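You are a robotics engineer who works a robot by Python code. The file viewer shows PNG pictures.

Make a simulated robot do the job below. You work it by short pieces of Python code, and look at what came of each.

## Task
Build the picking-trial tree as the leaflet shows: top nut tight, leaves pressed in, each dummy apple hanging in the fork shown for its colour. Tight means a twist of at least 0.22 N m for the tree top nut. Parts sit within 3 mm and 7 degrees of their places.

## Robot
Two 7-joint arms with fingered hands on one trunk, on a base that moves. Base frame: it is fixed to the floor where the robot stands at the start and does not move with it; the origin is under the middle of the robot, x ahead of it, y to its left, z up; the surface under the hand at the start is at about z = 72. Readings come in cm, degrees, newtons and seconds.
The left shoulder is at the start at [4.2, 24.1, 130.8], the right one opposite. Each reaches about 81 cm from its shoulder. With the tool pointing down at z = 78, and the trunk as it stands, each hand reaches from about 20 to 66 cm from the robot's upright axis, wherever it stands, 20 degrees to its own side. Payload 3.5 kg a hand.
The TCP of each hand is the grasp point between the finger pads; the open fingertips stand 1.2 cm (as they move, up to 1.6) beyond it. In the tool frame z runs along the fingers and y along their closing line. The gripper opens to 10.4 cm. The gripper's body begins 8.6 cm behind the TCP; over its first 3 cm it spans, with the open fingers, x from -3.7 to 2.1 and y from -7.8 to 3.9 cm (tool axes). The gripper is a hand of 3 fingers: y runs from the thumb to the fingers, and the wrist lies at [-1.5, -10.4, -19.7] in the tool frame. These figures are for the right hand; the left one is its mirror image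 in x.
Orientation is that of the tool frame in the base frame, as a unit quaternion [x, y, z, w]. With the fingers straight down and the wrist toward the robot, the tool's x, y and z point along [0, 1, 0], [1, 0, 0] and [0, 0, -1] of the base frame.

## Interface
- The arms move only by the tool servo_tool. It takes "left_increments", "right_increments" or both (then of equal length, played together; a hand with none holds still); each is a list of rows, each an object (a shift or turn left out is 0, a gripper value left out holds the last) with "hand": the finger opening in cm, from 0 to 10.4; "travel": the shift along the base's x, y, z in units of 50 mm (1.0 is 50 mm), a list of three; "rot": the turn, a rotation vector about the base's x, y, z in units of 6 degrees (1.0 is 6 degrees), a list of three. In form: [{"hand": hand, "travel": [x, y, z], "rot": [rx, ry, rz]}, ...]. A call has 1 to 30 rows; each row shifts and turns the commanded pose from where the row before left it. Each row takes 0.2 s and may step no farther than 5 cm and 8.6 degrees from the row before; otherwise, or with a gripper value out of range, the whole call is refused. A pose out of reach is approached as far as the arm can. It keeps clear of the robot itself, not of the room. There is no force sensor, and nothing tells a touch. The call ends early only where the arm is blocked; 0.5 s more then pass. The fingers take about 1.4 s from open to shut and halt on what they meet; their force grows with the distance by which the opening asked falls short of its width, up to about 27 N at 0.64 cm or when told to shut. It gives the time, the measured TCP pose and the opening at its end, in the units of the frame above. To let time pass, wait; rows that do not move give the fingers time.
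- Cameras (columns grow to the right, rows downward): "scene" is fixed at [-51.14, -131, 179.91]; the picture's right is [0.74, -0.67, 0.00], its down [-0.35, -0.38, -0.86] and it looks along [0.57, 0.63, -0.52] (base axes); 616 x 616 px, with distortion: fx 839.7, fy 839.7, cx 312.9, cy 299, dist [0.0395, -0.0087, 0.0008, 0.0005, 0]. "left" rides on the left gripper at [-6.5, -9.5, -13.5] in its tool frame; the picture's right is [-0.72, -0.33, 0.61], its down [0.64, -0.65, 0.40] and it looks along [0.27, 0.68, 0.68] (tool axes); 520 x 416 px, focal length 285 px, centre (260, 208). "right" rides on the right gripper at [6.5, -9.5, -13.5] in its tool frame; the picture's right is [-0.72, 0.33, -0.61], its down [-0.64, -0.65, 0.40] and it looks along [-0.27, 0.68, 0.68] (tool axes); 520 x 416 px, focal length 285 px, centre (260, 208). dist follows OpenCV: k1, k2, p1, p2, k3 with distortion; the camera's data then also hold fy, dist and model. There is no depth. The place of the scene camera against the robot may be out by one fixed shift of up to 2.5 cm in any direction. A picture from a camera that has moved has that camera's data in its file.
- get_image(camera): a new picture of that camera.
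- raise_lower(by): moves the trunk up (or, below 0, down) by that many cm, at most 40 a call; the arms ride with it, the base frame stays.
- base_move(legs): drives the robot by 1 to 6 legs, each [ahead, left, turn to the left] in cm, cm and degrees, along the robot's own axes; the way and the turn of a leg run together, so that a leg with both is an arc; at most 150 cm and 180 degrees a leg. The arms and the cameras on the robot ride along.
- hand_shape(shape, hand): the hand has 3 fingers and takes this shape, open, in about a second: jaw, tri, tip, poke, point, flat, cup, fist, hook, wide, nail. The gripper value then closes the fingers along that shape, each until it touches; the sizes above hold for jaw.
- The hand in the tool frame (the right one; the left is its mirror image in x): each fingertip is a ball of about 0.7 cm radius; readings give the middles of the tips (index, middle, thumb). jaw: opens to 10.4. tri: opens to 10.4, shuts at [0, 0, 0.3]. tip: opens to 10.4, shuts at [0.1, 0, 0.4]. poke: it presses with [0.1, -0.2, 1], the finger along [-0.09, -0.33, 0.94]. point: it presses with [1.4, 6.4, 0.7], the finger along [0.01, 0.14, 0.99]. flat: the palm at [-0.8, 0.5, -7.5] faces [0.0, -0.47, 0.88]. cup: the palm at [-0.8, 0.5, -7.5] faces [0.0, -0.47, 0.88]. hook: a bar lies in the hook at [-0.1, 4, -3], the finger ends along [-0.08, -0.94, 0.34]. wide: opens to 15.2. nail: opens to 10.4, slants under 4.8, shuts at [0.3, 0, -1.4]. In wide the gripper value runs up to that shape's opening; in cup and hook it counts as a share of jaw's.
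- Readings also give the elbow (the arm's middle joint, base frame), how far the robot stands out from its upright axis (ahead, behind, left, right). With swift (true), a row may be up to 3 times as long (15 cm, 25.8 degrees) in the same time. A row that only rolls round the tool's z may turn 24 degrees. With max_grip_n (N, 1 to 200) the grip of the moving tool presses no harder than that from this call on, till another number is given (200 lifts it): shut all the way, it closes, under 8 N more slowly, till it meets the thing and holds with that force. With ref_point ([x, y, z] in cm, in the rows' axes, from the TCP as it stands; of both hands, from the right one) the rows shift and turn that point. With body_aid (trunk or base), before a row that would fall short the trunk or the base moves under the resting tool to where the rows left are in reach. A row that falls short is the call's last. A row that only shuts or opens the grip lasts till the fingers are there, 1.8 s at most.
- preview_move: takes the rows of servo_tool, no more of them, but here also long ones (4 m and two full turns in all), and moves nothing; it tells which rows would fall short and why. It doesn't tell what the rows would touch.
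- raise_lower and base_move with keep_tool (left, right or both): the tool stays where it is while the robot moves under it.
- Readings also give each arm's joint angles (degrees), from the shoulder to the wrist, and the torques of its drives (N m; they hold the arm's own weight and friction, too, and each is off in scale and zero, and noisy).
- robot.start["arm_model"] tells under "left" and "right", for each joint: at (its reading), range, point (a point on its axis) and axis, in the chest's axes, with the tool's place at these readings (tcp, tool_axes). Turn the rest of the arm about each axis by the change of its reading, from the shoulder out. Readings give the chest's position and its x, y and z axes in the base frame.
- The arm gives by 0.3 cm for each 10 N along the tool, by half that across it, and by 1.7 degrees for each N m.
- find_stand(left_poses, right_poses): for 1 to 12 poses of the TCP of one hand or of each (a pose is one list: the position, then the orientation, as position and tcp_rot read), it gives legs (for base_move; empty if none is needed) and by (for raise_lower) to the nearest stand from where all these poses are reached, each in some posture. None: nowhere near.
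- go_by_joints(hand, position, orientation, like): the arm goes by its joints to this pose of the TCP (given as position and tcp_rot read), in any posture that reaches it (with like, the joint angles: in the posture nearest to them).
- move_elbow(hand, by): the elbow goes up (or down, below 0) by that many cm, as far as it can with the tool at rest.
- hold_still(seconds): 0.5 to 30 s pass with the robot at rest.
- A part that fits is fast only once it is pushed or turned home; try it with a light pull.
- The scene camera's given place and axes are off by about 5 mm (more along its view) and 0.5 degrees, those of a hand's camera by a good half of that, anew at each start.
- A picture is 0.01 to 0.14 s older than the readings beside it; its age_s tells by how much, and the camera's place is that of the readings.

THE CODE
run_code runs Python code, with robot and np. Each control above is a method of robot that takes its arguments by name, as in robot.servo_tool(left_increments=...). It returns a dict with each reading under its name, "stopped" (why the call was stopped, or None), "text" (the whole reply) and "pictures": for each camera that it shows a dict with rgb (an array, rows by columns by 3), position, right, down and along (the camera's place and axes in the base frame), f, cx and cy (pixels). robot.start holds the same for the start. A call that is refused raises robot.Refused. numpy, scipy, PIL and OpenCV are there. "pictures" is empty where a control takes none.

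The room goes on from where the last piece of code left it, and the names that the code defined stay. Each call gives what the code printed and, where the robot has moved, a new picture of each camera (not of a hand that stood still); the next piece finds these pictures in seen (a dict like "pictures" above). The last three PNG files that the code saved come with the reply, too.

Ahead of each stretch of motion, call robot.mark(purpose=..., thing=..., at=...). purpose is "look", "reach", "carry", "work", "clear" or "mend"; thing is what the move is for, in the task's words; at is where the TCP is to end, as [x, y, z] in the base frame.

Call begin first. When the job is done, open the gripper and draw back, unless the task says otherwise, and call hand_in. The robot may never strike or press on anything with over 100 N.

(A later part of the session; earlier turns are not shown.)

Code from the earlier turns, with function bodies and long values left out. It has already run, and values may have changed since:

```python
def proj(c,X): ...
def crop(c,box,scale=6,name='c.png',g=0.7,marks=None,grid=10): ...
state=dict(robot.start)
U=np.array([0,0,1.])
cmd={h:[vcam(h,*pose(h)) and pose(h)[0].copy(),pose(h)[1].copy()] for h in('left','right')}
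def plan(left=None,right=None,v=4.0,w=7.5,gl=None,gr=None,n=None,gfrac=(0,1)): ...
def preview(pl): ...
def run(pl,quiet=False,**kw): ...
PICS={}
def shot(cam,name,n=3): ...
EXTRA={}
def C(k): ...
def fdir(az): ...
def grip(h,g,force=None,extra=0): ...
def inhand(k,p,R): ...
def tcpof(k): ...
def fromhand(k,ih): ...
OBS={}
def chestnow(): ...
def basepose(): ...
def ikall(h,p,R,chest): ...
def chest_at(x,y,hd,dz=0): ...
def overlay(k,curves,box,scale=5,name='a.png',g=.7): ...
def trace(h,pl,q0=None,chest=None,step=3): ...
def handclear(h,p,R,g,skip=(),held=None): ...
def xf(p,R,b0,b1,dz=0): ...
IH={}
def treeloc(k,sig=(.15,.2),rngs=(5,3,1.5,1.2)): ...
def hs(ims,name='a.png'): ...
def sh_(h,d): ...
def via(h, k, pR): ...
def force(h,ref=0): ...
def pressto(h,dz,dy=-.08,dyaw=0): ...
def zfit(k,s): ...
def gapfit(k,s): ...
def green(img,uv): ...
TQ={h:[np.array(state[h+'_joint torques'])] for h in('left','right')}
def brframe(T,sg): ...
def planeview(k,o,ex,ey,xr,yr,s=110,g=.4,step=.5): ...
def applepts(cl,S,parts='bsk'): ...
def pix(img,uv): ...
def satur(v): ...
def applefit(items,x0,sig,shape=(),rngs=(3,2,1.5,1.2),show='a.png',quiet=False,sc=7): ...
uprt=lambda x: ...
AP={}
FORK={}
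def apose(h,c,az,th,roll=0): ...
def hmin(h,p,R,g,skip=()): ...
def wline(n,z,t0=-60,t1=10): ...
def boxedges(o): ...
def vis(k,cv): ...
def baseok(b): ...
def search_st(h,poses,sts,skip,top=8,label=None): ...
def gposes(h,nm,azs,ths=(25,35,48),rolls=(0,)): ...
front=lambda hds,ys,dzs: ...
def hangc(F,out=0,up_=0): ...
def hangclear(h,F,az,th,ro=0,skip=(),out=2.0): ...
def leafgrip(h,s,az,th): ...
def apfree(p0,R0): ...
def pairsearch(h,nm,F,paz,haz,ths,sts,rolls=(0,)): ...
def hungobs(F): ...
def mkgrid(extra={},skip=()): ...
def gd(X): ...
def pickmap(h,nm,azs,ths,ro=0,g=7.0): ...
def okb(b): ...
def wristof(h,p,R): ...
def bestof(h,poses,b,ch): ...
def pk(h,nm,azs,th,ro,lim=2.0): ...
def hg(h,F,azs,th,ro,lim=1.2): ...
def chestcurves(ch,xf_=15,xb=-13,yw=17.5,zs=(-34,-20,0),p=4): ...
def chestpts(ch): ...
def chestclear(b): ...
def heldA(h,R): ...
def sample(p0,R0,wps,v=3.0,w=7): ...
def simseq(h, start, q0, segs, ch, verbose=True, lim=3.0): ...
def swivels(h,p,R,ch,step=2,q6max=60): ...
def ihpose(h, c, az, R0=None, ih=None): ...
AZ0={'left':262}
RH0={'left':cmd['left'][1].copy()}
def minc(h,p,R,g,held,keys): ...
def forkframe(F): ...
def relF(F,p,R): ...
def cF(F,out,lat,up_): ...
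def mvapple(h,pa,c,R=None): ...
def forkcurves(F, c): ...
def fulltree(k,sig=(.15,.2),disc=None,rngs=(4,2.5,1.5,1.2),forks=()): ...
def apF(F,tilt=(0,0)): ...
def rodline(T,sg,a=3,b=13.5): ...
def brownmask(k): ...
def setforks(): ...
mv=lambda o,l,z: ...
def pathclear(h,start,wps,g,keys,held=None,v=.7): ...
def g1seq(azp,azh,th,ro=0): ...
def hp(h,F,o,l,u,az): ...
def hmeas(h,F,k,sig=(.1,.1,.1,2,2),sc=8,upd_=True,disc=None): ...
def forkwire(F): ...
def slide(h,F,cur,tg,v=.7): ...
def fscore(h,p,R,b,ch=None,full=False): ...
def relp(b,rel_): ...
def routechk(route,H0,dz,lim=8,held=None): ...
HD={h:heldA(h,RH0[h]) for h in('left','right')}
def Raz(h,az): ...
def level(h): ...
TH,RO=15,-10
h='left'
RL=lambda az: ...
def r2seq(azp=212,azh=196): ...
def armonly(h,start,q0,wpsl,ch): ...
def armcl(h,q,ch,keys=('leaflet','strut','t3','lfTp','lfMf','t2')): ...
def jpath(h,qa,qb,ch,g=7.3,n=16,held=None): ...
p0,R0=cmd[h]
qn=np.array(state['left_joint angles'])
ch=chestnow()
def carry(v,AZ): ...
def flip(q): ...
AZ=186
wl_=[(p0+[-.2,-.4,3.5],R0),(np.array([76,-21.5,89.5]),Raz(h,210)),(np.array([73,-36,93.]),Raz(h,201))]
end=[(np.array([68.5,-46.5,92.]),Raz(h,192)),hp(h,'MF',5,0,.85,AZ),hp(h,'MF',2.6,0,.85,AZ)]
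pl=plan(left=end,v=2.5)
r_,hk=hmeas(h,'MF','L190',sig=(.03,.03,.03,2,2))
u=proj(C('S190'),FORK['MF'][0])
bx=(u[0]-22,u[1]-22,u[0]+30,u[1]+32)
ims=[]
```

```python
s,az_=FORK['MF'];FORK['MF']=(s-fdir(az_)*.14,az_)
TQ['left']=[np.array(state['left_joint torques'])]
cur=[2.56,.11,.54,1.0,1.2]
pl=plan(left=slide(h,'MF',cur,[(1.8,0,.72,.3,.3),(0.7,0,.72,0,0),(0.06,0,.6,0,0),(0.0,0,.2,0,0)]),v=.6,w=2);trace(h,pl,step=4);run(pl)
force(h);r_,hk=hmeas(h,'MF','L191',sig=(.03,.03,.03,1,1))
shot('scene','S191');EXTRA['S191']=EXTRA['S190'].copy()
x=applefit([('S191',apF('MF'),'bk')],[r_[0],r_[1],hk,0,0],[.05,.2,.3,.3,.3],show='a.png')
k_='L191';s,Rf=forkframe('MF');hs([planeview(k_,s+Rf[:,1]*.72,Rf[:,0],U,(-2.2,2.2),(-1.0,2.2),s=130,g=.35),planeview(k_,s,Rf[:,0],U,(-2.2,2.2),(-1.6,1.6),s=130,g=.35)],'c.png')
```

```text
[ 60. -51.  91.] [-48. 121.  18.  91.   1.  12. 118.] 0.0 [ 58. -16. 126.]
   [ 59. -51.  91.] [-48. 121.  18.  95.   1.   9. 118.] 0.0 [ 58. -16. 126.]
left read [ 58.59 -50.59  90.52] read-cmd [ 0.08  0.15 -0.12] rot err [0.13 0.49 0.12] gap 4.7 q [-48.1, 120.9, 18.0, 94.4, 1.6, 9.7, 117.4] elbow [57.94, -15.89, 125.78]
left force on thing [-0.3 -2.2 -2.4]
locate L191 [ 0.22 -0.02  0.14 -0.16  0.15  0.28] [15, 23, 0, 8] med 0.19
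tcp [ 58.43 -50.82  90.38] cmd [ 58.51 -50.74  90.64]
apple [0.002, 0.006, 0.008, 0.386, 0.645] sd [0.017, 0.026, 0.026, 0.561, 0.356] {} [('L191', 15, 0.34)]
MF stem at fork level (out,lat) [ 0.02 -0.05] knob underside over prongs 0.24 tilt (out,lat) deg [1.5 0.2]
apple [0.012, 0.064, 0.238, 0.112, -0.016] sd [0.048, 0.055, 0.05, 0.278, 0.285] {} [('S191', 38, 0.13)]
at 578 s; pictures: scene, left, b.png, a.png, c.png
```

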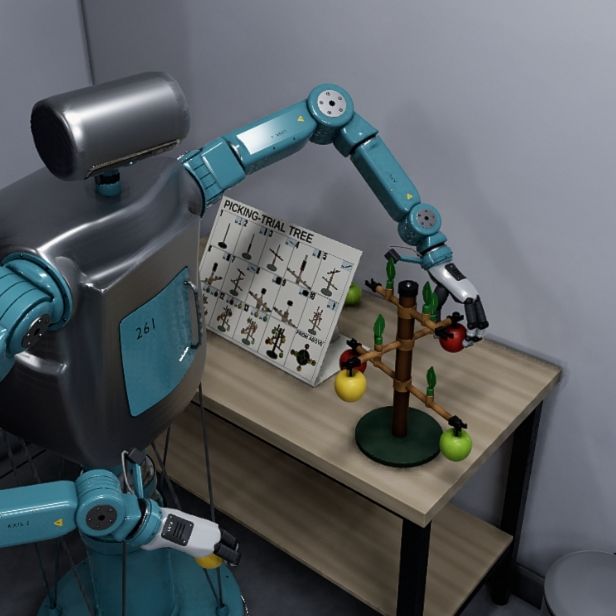

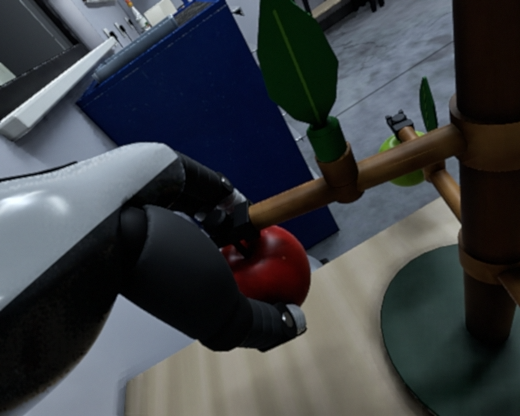

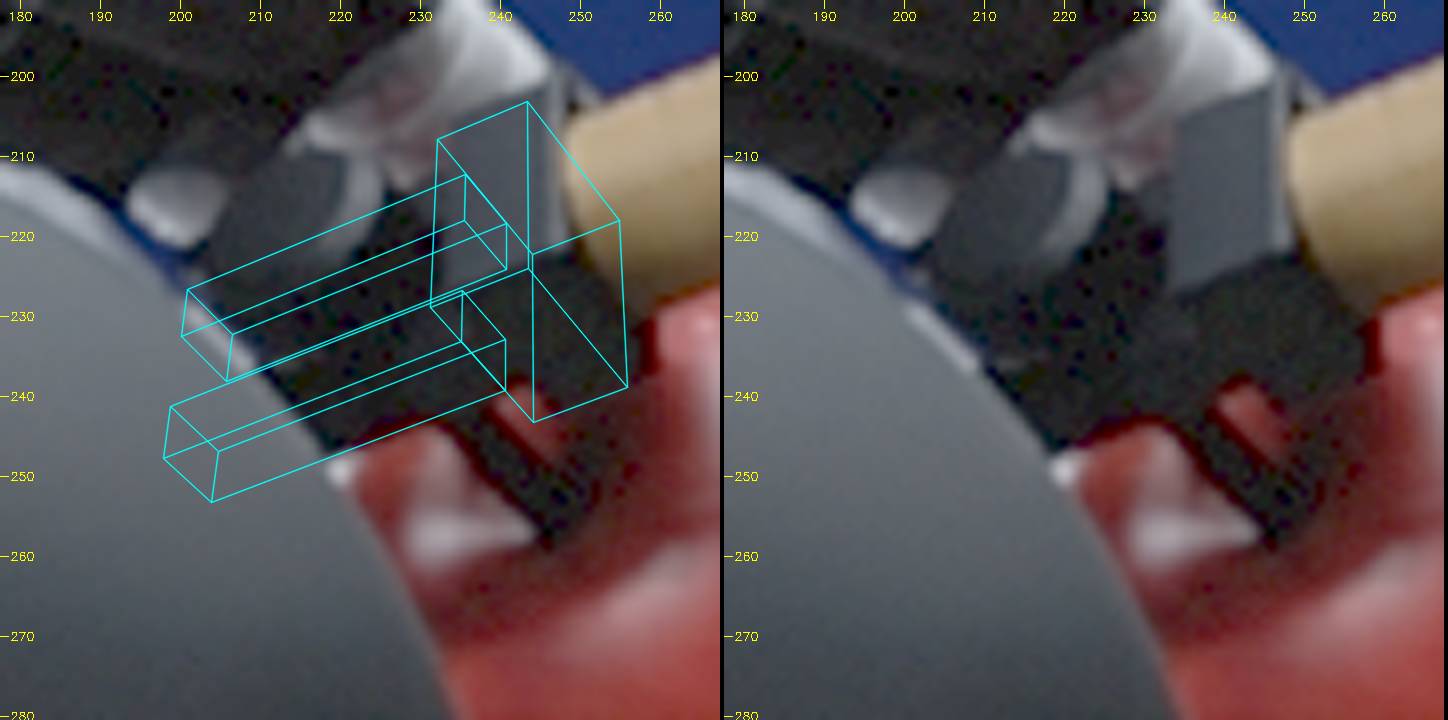

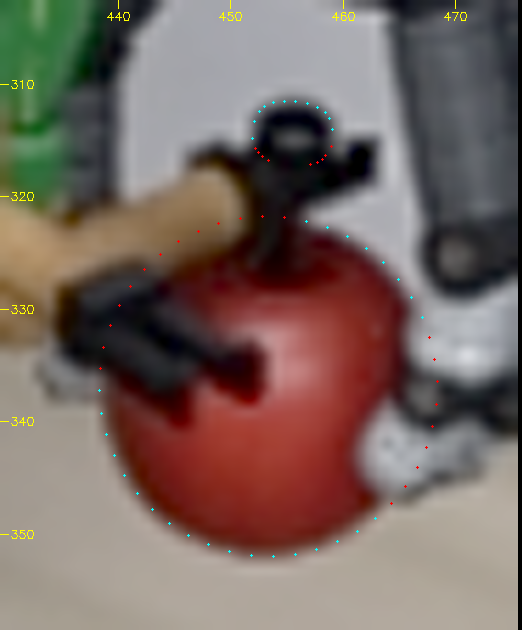

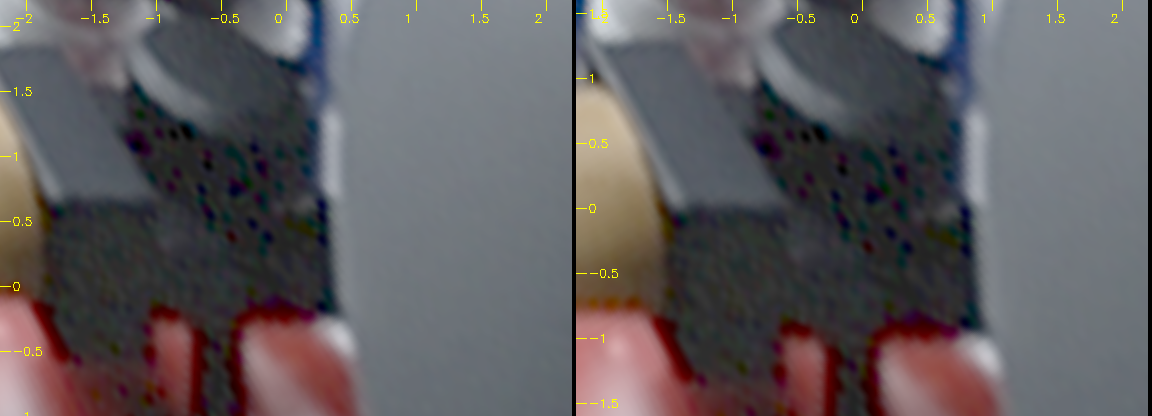

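```python
run(plan(left=[sh_(h,Rf@np.array([-.07,0,-.19]))],v=.4),quiet=True)
print(handclear(h,*cmd[h],7.0))
robot.mark(purpose='clear',thing='red dummy apple in the far middle fork',at=[66.,-50.,96.])
grip(h,7.1)
shot(h,'L192');k='L192';treeloc(k);shot('scene','S192');EXTRA['S192']=EXTRA['S190'].copy()
x=applefit([(k,apF('MF'),'bsk'),('S192',apF('MF'),'bk')],[0.0,.0,0.0,0,0],[.2,.2,.2,1,1],show='a.png')
hs([planeview(k,s+Rf[:,1]*.72,Rf[:,0],U,(-2.2,2.2),(-1.0,2.2),s=130,g=.35),planeview(k,s,Rf[:,0],U,(-2.2,2.2),(-1.6,1.6),s=130,g=.35),planeview(k,s+U*.8,Rf[:,0],-Rf[:,1],(-2.2,2.2),(-1.6,1.6),s=130,g=.35)],'c.png')
```

```text
{'t2': 2.1}
left gap 7.22 tips [[-0.66, 4.25, 0.46], [1.07, 4.25, 0.47], [-0.03, -4.41, 0.38]] stopped None t 580.5
locate L192 [ 0.22 -0.02  0.08 -0.11  0.25  0.18] [15, 25, 0, 10] med 0.17
apple [-0.059, 0.038, 0.074, 0.189, -0.184] sd [0.019, 0.022, 0.018, 0.345, 0.42] {} [('L192', 20, 0.16), ('S192', 47, 0.25)]
at 581 s; pictures: scene, left, a.png, c.png
```

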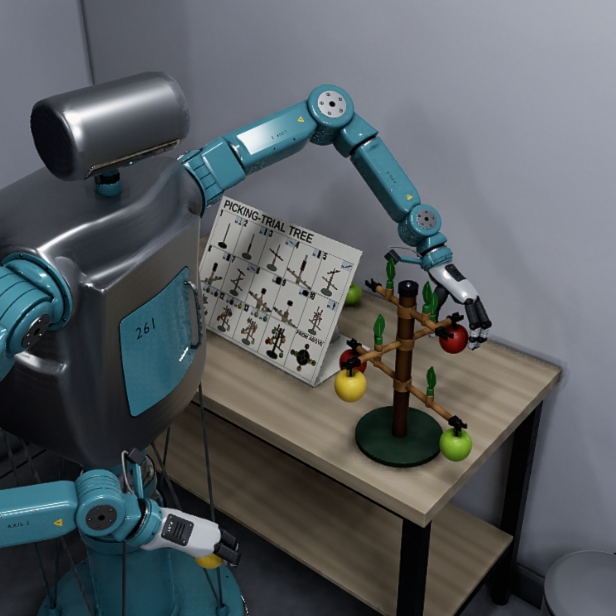

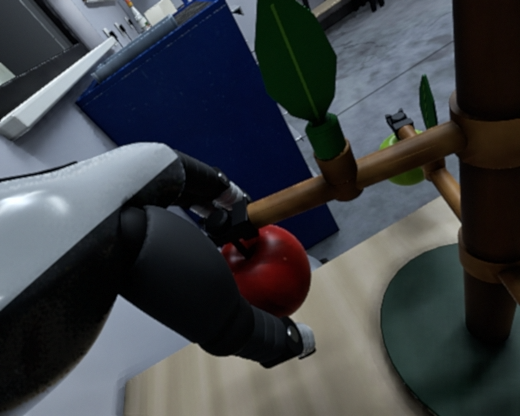

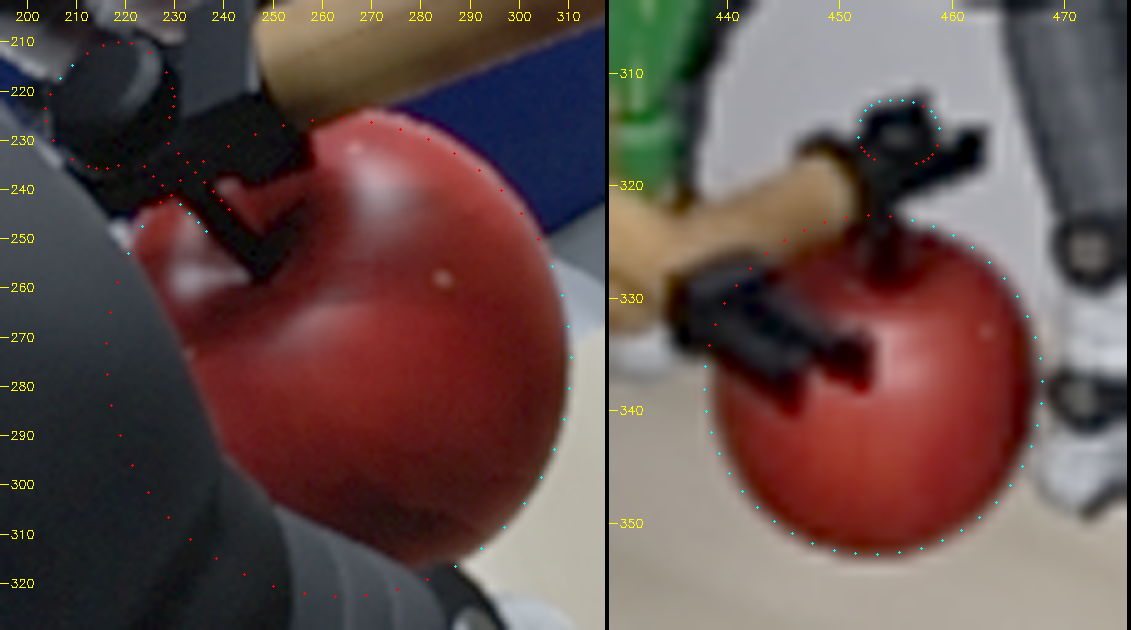

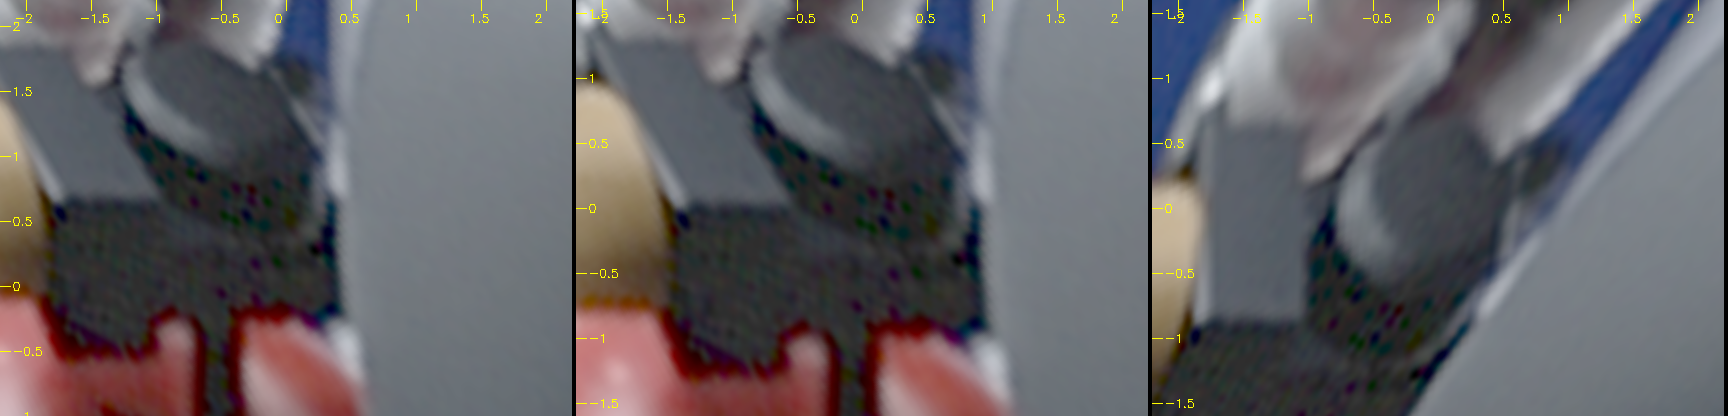

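```python
OBS.update(hungobs('MF'));GR=mkgrid();p0,R0=cmd[h];qn=np.array(state['left_joint angles']);ch=chestnow();b0=basepose()
pg,Rgp=apose(h,AP['green2'],213,TH,RO);sk=('green2','green2_s')
ret=[(p0-fdir(186)*2.2+U*1.5,R0),(p0-fdir(186)*6+U*2.5,R0),(np.array([69,-46,93.]),RL(194)),(np.array([73,-36,93.]),RL(202))]
print('same stand')
simseq(h,cmd[h],qn,[('ret',ret+[(np.array([75,-18,91.]),RL(210)),(pg+[-.3,-1,13],Rgp),(pg+[-.2,-.2,7.5],Rgp)],7.1,None,()),('down',[(pg,Rgp)],7.1,None,sk)],ch,lim=5)
qs,mg,E,S,W=ikall(h,pg,Rgp,ch)
for i in range(72):
    cl=armcl(h,qs[i],ch)
    if cl>1 and mg[i]>0: print('   ',qs[i].round(0),E[i].round(0),cl)
for S4b in((2.4,-5,-67),(3,-9,-67)):
    print(S4b,okb(S4b));c=chest_at(*S4b,-12);mid=xf(pg+[-.5,-.5,12],Rgp,S4b,b0)
    q,st,_=simseq(h,cmd[h],qn,[('ret',ret+[mid],7.1,None,())],ch,lim=5)
    simseq(h,xf(*st,b0,S4b),q,[('down',[(pg+[-.2,-.2,7.5],Rgp),(pg,Rgp)],7.1,None,sk)],c,lim=5)
```

```text
same stand
   ret [53, 102, -123, 66, 47, 53, 65] mg 19 err 0.0 E [55, 3, 120] body 27.5 {'t2': (3.0, 'hand'), 'MF_a': (1.0, 'hand'), 'MF_k': (3.1, 'hand'), 'wall': (2.3, 'hand'), 'green2_s': (3.1, 'hand'), 'green2': (4.2, 'hand')}
   down [44, 81, -141, 48, 77, 67, 59] mg 6 err 0.0 E [57, -2, 112] body 29.8 {'wall': (2.1, 'hand'), 'strut': (2.8, 'hand'), 'table': (2.5, 'hand'), 'leaflet': (2.5, 'fore')}
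    [-45.  75. -11.  48.  28.  52.  72.] [ 53.   4. 111.] 1.2
    [-43.  77. -18.  48.  34.  53.  70.] [ 54.   3. 112.] 1.4
    [-40.  79. -26.  48.  40.  54.  68.] [ 54.   3. 112.] 1.7
    [-34.  80. -36.  48.  46.  56.  66.] [ 55.   2. 112.] 1.9
    [-25.  82. -49.  48.  51.  57.  64.] [ 55.   1. 112.] 2.1
    [-13.  83. -66.  48.  57.  59.  62.] [ 55.   1. 112.] 2.3
    [  3.  83. -86.  48.  62.  61.  61.] [ 56.  -0. 112.] 2.4
    [  19.   83. -107.   48.   67.   63.   60.] [ 56.  -1. 112.] 2.5
    [  33.   82. -125.   48. -108.  -65. -121.] [ 56.  -2. 112.] 2.5
    [  43.   81. -140.   48. -104.  -67. -121.] [ 57.  -2. 112.] 2.5
(2.4, -5, -67) True
   ret [40, 106, -90, 81, 33, 33, 78] mg 19 err 0.0 E [55, 2, 124] body 27.5 {'t2': (3.0, 'hand'), 'MF_a': (1.0, 'hand'), 'MF_k': (3.1, 'hand'), 'wall': (2.7, 'hand')}
   down [39, 85, -106, 58, 53, 44, 64] mg 41 err 0.0 E [56, 8, 114] body 30.2 {'wall': (2.1, 'hand'), 'strut': (2.8, 'hand'), 'table': (2.5, 'hand'), 'leaflet': (3.1, 'fore')}
(3, -9, -67) True
   ret [44, 109, -99, 79, 36, 39, 74] mg 19 err 0.0 E [54, 4, 124] body 27.5 {'t2': (3.0, 'hand'), 'MF_a': (1.1, 'hand'), 'MF_k': (3.1, 'hand'), 'wall': (2.8, 'hand')}
   down [43, 85, -120, 56, 61, 52, 60] mg 27 err 0.0 E [56, 4, 114] body 30.2 {'wall': (2.1, 'hand'), 'strut': (2.8, 'hand'), 'table': (2.5, 'hand'), 'leaflet': (3.2, 'fore')}
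at 581 s; pictures: none, as the robot has not moved
```

```python
wl_=ret+[(np.array([74.5,-18,91.5]),RL(210)),(pg+[-.5,-1.2,13.5],Rgp),(pg+[-.3,-.2,8],Rgp)]
simseq(h,cmd[h],qn,[('ret',wl_,7.1,None,())],ch,lim=5)
pl=plan(left=wl_,v=3.2);print(len(pl['left']['rows']));preview(pl);trace(h,pl,step=2)
robot.mark(purpose='reach',thing='green dummy apple behind the leaflet',at=[float(x) for x in pg])
run(pl);print(state['chest position'])
qn=np.array(state['left_joint angles']);simseq(h,cmd[h],qn,[('down',[(pg,Rgp)],7,None,sk)],chestnow(),lim=5)
shot('left','L193');shot('scene','S193');k='L193';print(tcpof(k)[0],cmd[h][0])
x=applefit([(k,uprt,'bsk')],AP['green2'],[.3,.3,.03],show='a.png')
crop(PICS['S193'],(150,100,480,400),4,'b.png',g=.7,grid=0);
EXTRA['S193']=EXTRA['S190'].copy();applefit([('S193',apF('MF'),'bk')],[0.0,.0,0.05,0,0],[.2,.05,.2,.3,.3],show=None)
```

```text
ret [55, 103, -123, 67, 44, 51, 66] mg 19 err 0.0 E [54, 4, 121] body 27.5 {'t2': (3.0, 'hand'), 'MF_a': (1.0, 'hand'), 'MF_k': (3.1, 'hand'), 'wall': (2.4, 'hand'), 'leaflet': (5.0, 'hand'), 'green2': (4.6, 'hand'), 'green2_s': (3.4, 'hand')}
21
every row is in reach
left fingertips at the last pose, as now bent (base frame): [[76.4, -10.9, 83.2], [77.8, -10.1, 82.7], [72.0, -3.7, 81.7]]
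   [ 59. -51.  91.] [-47. 121.  17.  93.   1.  11. 118.] 0.0 [ 58. -16. 126.]
   [ 64. -50.  93.] [-47. 121.  17.  83.   1.  21. 118.] 0.0 [ 58. -16. 126.]
   [ 69. -47.  93.] [-43. 114.  13.  81.   1.  22. 117.] 0.0 [ 58. -12. 125.]
   [ 72. -41.  93.] [-28. 107.  -1.  82.  -4.  23. 119.] 0.0 [ 58.  -8. 124.]
   [ 73. -35.  93.] [  1. 105. -31.  86.  -2.  23. 115.] 0.0 [ 57.  -4. 125.]
   [ 74. -29.  93.] [ 21. 108. -56.  88.  10.  26. 103.] 0.0 [ 56.  -1. 126.]
   [ 74. -23.  92.] [ 32. 111. -73.  87.  19.  30.  92.] 0.0 [ 54.   2. 127.]
   [ 74. -17.  91.] [ 39. 114. -87.  86.  26.  36.  84.] 0.0 [ 53.   4. 127.]
   [ 74. -11.  90.] [  44.  114. -100.   81.   31.   43.   77.] 0.0 [ 53.   5. 126.]
   [74. -7. 86.] [  51.  109. -114.   73.   39.   49.   70.] 0.0 [ 53.   5. 123.]
   [74. -7. 83.] [  54.  103. -122.   67.   45.   52.   66.] 0.0 [ 54.   4. 121.]
left read [74.62 -7.14 82.72] read-cmd [ 0.16  0.05 -0.02] rot err [-0.04 -0.08 -0.41] gap 7.22 q [56.3, 102.9, -124.2, 66.6, 44.1, 52.2, 66.0] elbow [54.66, 3.42, 120.47]
[5.79, -19.82, 119.1]
   down [47, 80, -146, 48, 79, 68, 58] mg 1 err 0.0 E [57, -3, 112] body 29.8 {'wall': (2.1, 'hand'), 'leaflet': (2.5, 'fore'), 'strut': (2.8, 'hand'), 'table': (2.5, 'hand')}
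[74.45 -7.16 82.68] [74.46 -7.19 82.74]
apple [74.683, -7.089, 74.562] sd [0.018, 0.016, 0.028] {} [('L193', 51, 0.31)]
apple [-0.104, 0.008, 0.096, 0.056, 0.046] sd [0.06, 0.047, 0.054, 0.276, 0.275] {} [('S193', 47, 0.21)]
at 585 s; pictures: scene, left, a.png, b.png
```

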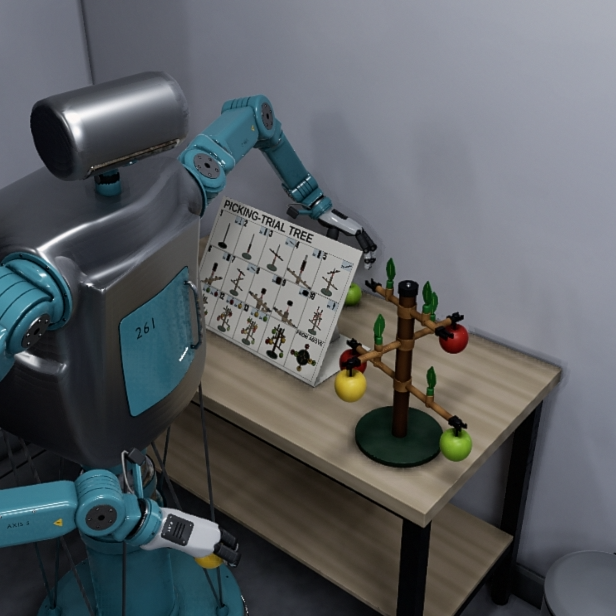

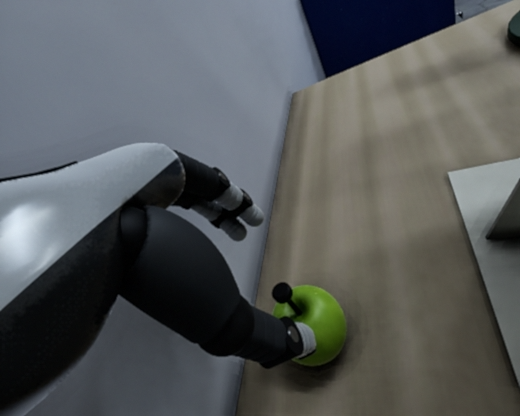

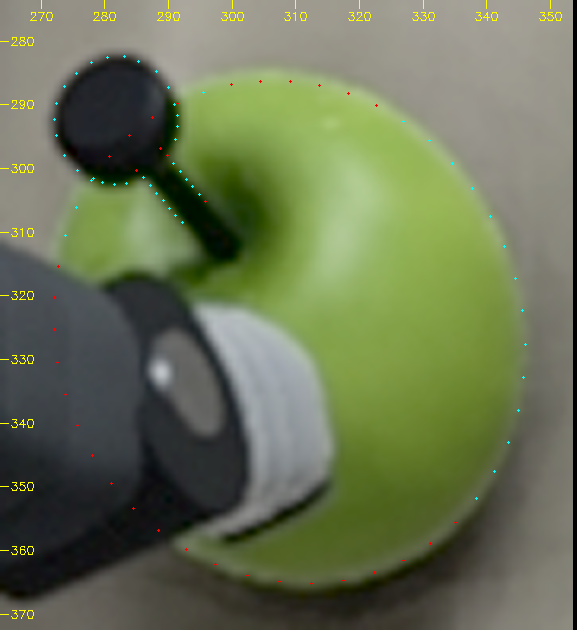

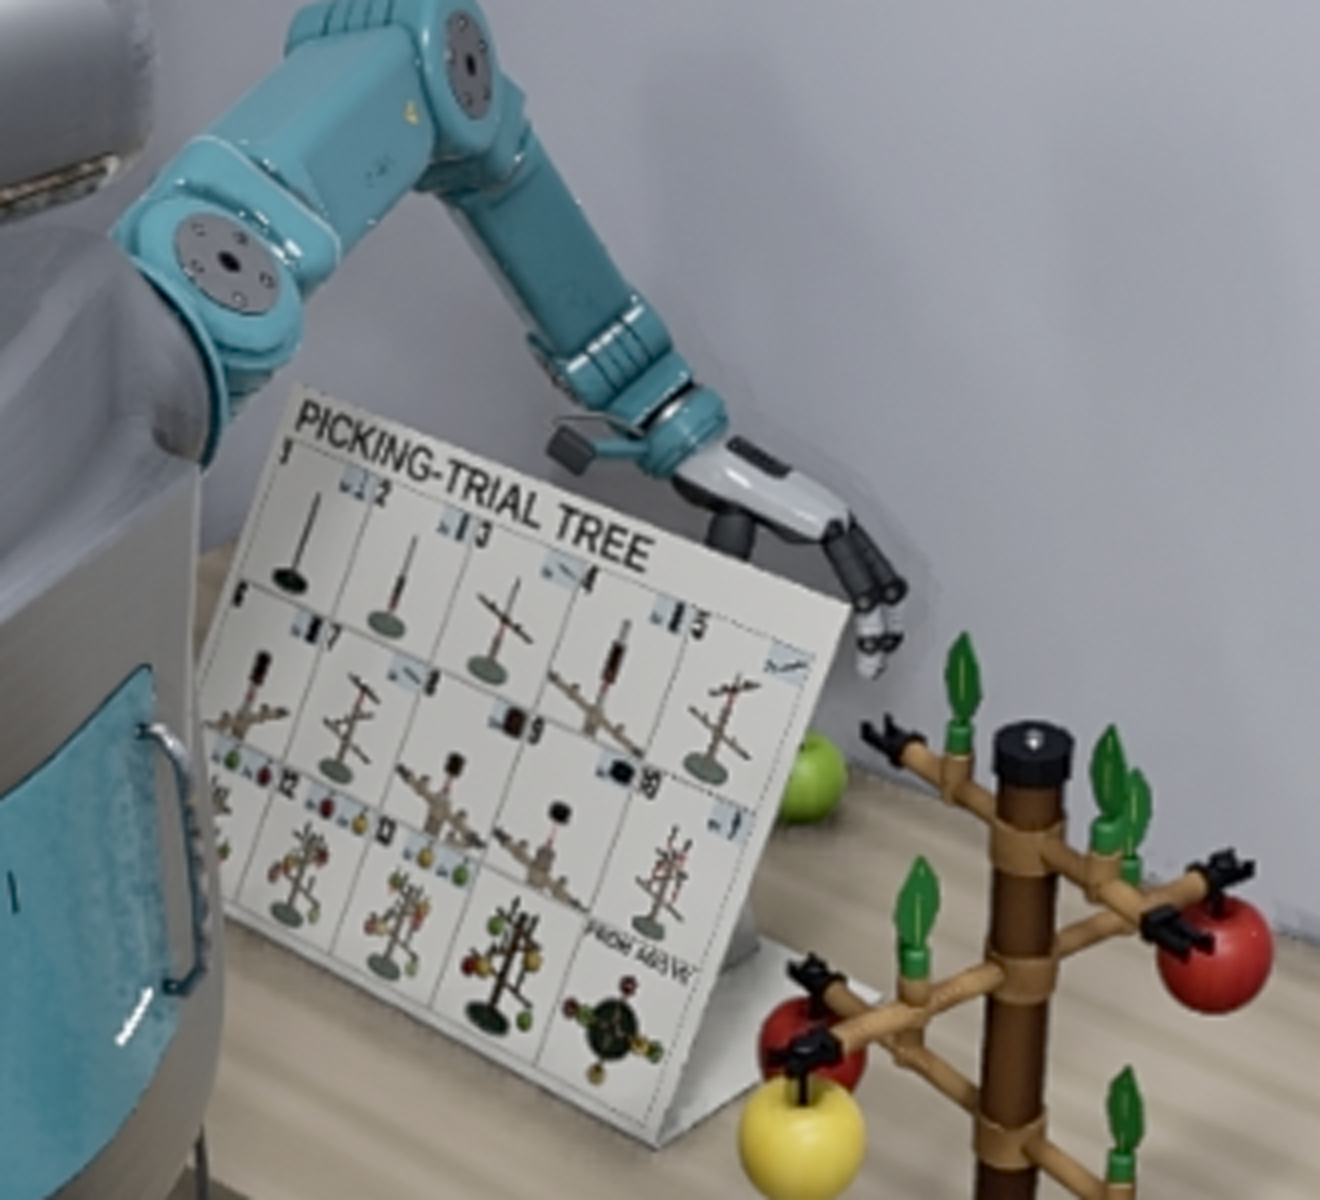

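```python
cg=np.r_[x[:2],74.56];c=cg;OBS['green2']=('cap',c,c,2.55);OBS['green2_s']=('cap',c+2*U,c+4.8*U,.65)
pg=via(h,k,apose(h,cg,213,TH,RO));wl_=[(pg[0]-pg[1][:,2]*1.0+U*1.5,pg[1]),pg]
d=pathclear(h,cmd[h],wl_,7.1,('green2','green2_s','wall','table','leaflet'));print({k_:v.min().round(2) for k_,v in d.items()})
pl=plan(left=wl_,v=1.5);preview(pl);run(pl);print(state['chest position'],armcl(h,np.array(state['left_joint angles']),chestnow()))
shot('left','L194');shot('scene','S194');k='L194';print(tcpof(k)[0],cmd[h][0])
x=applefit([(k,uprt,'bsk')],cg,[.3,.3,.02],show='a.png');print(inhand(k,x[:3],np.eye(3))[0])
```

```text
{'green2': np.float64(0.8), 'green2_s': np.float64(2.02), 'wall': np.float64(2.08), 'table': np.float64(1.05), 'leaflet': np.float64(5.57)}
every row is in reach
left fingertips at the last pose, as now bent (base frame): [[76.5, -11.0, 75.3], [78.0, -10.2, 74.8], [72.1, -3.8, 73.8]]
left read [74.72 -7.25 74.8 ] read-cmd [ 0.11  0.01 -0.04] rot err [-0.04 -0.08 -0.41] gap 7.22 q [34.2, 82.7, -125.9, 48.9, 71.0, 64.4, 59.1] elbow [56.45, -1.4, 112.13]
[5.86, -19.9, 119.02] 2.7
[74.73 -7.24 74.87] [74.61 -7.26 74.84]
apple [74.86, -7.14, 74.579] sd [0.019, 0.016, 0.017] {} [('L194', 41, 0.26)]
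[ 0.23 -0.06  0.23]
at 587 s; pictures: scene, left, a.png
```

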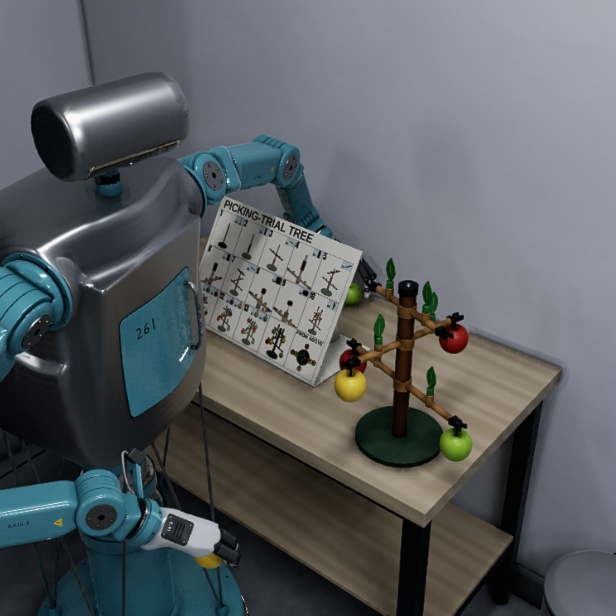

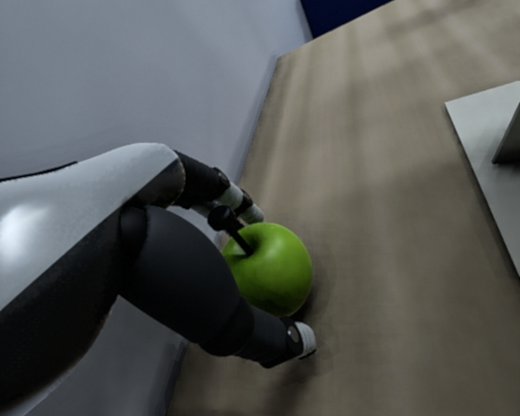

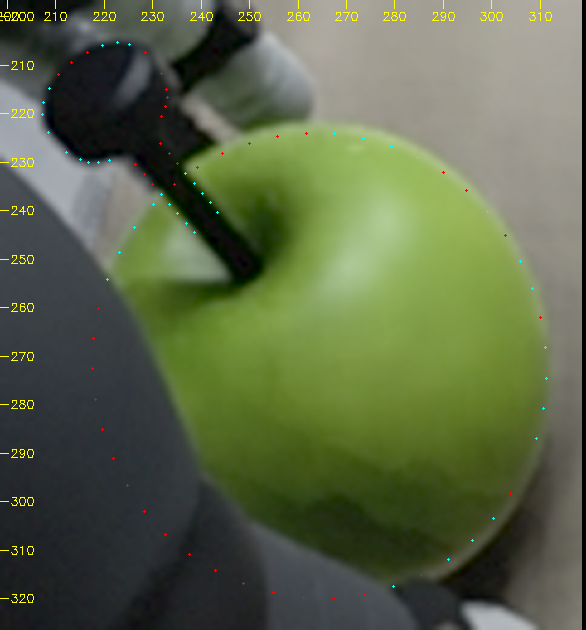

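```python
grip(h,4.5,force=15)
shot('left','L195');k='L195';pf=apfree(np.array(x[:3]),np.eye(3));x=applefit([(k,pf,'bsk')],[0]*5,[.15,.15,.02,2,2],show='a.png');IH[h]=inhand(k,*pf(x));print(IH[h][0])
for kk in('green2','green2_s'): OBS.pop(kk)
AZ0[h]=213;RH0[h]=cmd[h][1].copy();level(h);HD[h]=heldA(h,RH0[h])
shot('right','R195');k='R195';p,R=fromhand(k,IH['right']);x=applefit([(k,apfree(p,R),'bsk')],[0]*5,[.03,.03,.03,3,3],show='b.png');IH['right']=inhand(k,*apfree(p,R)(x));level('right');HD['right']=heldA('right',RH0['right'])
for az in(230,245,260,275,290): print('TL',az,[handclear('left',*hp('left','TL',o,0,u,az),g) for o,u,g in((2.4,.75,4.8),(0,.75,4.8),(0,0,7.2))])
for az in(50,65,80,95,110): print('TR',az,[handclear('right',*hp('right','TR',o,0,u,az),g) for o,u,g in((2.4,.75,4.8),(0,.75,4.8),(0,0,7.2))])
GR=mkgrid();Q6MAX=0;Q1MAX=70
HL=[(az,*hp('left','TL',1,0,.5,az)) for az in(245,260,275)];HL=[(a,p,R,wristof('left',p,R)) for a,p,R in HL]
HR=[(az,*hp('right','TR',1,0,.5,az)) for az in(55,70,85,100)];HR=[(a,p,R,wristof('right',p,R)) for a,p,R in HR]
res=[]
for x_ in(-6,0,5):
  for y in(-52,-44,-36,-28):
    for hd in(-50,-35,-20,-5):
      for dz in(-2,5,12):
        b=(x_,y,hd,dz)
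        if not okb(b): continue
        c=chest_at(*b);a=bestof('left',HL,b,c);r=bestof('right',HR,b,c);res.append((min(a[0],r[0]),b,a[1:4],r[1:4]))
res.sort(key=lambda r:(-r[0],r[1][2]))
for r in res[:30]: print(*r)
```

```text
left gap 4.63 tips [[-0.55, 2.96, 0.37], [1.24, 2.98, 0.37], [0.04, -3.24, 0.35]] stopped None t 588.6
apple [-0.004, -0.078, 0.009, -1.591, 0.286] sd [0.02, 0.026, 0.019, 0.426, 0.42] {} [('L195', 35, 0.34)]
[ 0.2  -0.02  0.24]
levelled by 1.4
apple [-0.03, -0.041, 0.02, 1.501, -1.938] sd [0.018, 0.018, 0.026, 0.305, 0.238] {} [('R195', 37, 0.23)]
levelled by 2.5
TL 230 [{'t3': 1.3}, {'t3': 1.3, 't3s0': 2.6, 'lfTp': 2.4}, {'t3': 1.7, 'lfTp': 2.5}]
TL 245 [{'t3': 1.8}, {'t3': 1.7}, {'t3': 1.9}]
TL 260 [{'t3': 2.2}, {'t3': 1.9}, {'t3': 1.9}]
TL 275 [{'t3': 2.6}, {'t3': 1.8}, {'t3': 1.8}]
TL 290 [{'t3': 2.1}, {'t3': 1.6}, {'t3': 1.7}]
TR 50 [{'t3': 2.1}, {'t3': 1.9}, {'t3': 2.5}]
TR 65 [{'t3': 2.5}, {'t3': 1.9}, {'t3': 2.3}]
TR 80 [{'t3': 2.8}, {'t3': 1.7}, {'t3': 2.2}]
TR 95 [{'t3': 2.7}, {'t3': 1.6}, {'t3': 2.0}]
TR 110 [{'t3': 2.3}, {'t3': 1.4}, {'t3': 1.9}]
30.0 (-6, -28, -35, 5) (245, [12, 26, -19, 108, 10, -63, 44], [24, -4, 109]) (55, [69, 11, -94, 60, 46, -32, 80], [4, -68, 124])
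30.0 (0, -36, -35, 12) (245, [-9, 32, -17, 112, 4, -47, 51], [23, -4, 117]) (55, [69, 8, -117, 71, 19, -33, 125], [10, -74, 130])
30.0 (0, -28, -35, 12) (245, [4, 25, -28, 105, -3, -53, 55], [26, -3, 115]) (55, [70, 14, -114, 64, 26, -22, 114], [8, -69, 131])
30.0 (5, -28, -35, 12) (245, [-1, 25, -32, 111, -10, -57, 61], [29, -1, 115]) (55, [68, 23, -113, 80, 15, -28, 120], [9, -72, 131])
30.0 (-6, -52, -20, 5) (245, [0, 36, -1, 108, 43, -54, 11], [14, -15, 111]) (70, [68, 9, -98, 80, 25, -48, 107], [14, -87, 123])
30.0 (-6, -44, -20, 5) (245, [9, 30, -13, 107, 30, -57, 22], [16, -11, 110]) (55, [70, 16, -101, 86, 22, -55, 121], [13, -83, 124])
30.0 (-6, -44, -20, 12) (245, [9, 30, -20, 93, 29, -43, 21], [16, -11, 117]) (55, [70, 8, -117, 71, 19, -43, 136], [14, -79, 130])
30.0 (-6, -36, -20, -2) (245, [22, 21, -19, 113, 21, -74, 29], [21, -9, 102]) (55, [69, 31, -84, 98, 29, -60, 103], [9, -81, 117])
30.0 (-6, -36, -20, 5) (245, [18, 22, -24, 102, 19, -59, 30], [19, -8, 109]) (55, [70, 27, -99, 86, 24, -47, 114], [10, -79, 124])
30.0 (-6, -36, -20, 12) (245, [17, 22, -29, 88, 18, -45, 30], [18, -8, 116]) (55, [68, 19, -111, 71, 18, -35, 127], [11, -76, 130])
30.0 (-6, -28, -20, -2) (245, [30, 12, -28, 104, 12, -74, 35], [23, -7, 103]) (55, [34, 15, -23, 94, 20, -71, 50], [4, -64, 105])
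30.0 (-6, -28, -20, 5) (245, [26, 13, -32, 93, 11, -60, 36], [21, -6, 110]) (55, [29, 12, -22, 82, 17, -59, 46], [2, -62, 110])
30.0 (-6, -28, -20, 12) (245, [25, 12, -36, 79, 9, -45, 38], [20, -7, 116]) (55, [28, 8, -21, 66, 17, -45, 40], [2, -60, 117])
30.0 (0, -52, -20, 12) (245, [-11, 36, -7, 106, 36, -40, 15], [15, -13, 118]) (55, [57, 8, -103, 83, 8, -61, 130], [17, -85, 125])
30.0 (0, -44, -20, 12) (245, [-2, 31, -19, 106, 21, -44, 28], [17, -9, 116]) (55, [67, 16, -116, 87, 10, -53, 140], [17, -82, 130])
30.0 (0, -36, -20, 5) (275, [12, 16, -36, 114, -18, -81, 69], [21, -11, 107]) (55, [69, 35, -101, 102, 17, -53, 122], [13, -82, 125])
30.0 (0, -36, -20, 12) (245, [8, 23, -30, 101, 10, -48, 37], [20, -6, 115]) (55, [68, 27, -115, 88, 9, -43, 137], [14, -79, 131])
30.0 (0, -28, -20, 5) (245, [18, 14, -35, 105, 4, -65, 41], [23, -5, 108]) (55, [19, 17, -20, 98, 17, -63, 47], [3, -63, 109])
30.0 (0, -28, -20, 12) (245, [16, 14, -38, 91, 2, -51, 44], [22, -5, 115]) (55, [16, 13, -19, 84, 17, -49, 42], [2, -61, 115])
30.0 (5, -36, -20, 12) (245, [1, 24, -32, 109, 2, -50, 43], [22, -5, 115]) (55, [64, 34, -112, 99, 3, -50, 136], [16, -81, 130])
30.0 (5, -28, -20, 5) (245, [15, 17, -42, 113, -1, -68, 50], [27, -3, 108]) (55, [10, 20, -17, 109, 18, -64, 48], [3, -63, 108])
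30.0 (5, -28, -20, 12) (245, [13, 17, -45, 100, -5, -54, 54], [26, -3, 114]) (55, [7, 16, -17, 95, 17, -51, 42], [2, -61, 114])
30.0 (-6, -52, -5, -2) (245, [25, 25, -15, 105, 41, -70, 9], [14, -17, 104]) (55, [69, 26, -89, 108, 21, -81, 126], [21, -89, 117])
30.0 (-6, -52, -5, 5) (245, [22, 26, -20, 94, 42, -56, 4], [13, -17, 111]) (55, [70, 22, -103, 97, 18, -70, 137], [21, -87, 124])
30.0 (-6, -52, -5, 12) (245, [22, 25, -26, 79, 46, -43, -2], [12, -18, 118]) (55, [62, 18, -106, 83, 12, -61, 140], [19, -85, 128])
30.0 (-6, -44, -5, -2) (245, [30, 17, -24, 103, 30, -71, 16], [16, -14, 104]) (55, [23, 12, -27, 113, -1, -84, 69], [8, -74, 101])
30.0 (-6, -44, -5, 5) (245, [26, 18, -28, 92, 31, -57, 14], [14, -14, 110]) (55, [69, 36, -102, 102, 16, -63, 133], [18, -86, 125])
30.0 (-6, -44, -5, 12) (245, [25, 17, -32, 77, 33, -43, 9], [14, -14, 117]) (55, [65, 29, -110, 88, 10, -54, 141], [18, -83, 130])
30.0 (-6, -36, -5, -2) (245, [34, 8, -31, 97, 21, -70, 23], [18, -11, 104]) (55, [21, 22, -18, 114, 11, -79, 65], [6, -72, 102])
30.0 (-6, -36, -5, 5) (245, [30, 9, -35, 86, 21, -56, 21], [16, -11, 110]) (55, [15, 19, -18, 103, 7, -66, 63], [4, -70, 108])
at 589 s; pictures: scene, left, a.png, b.png
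```

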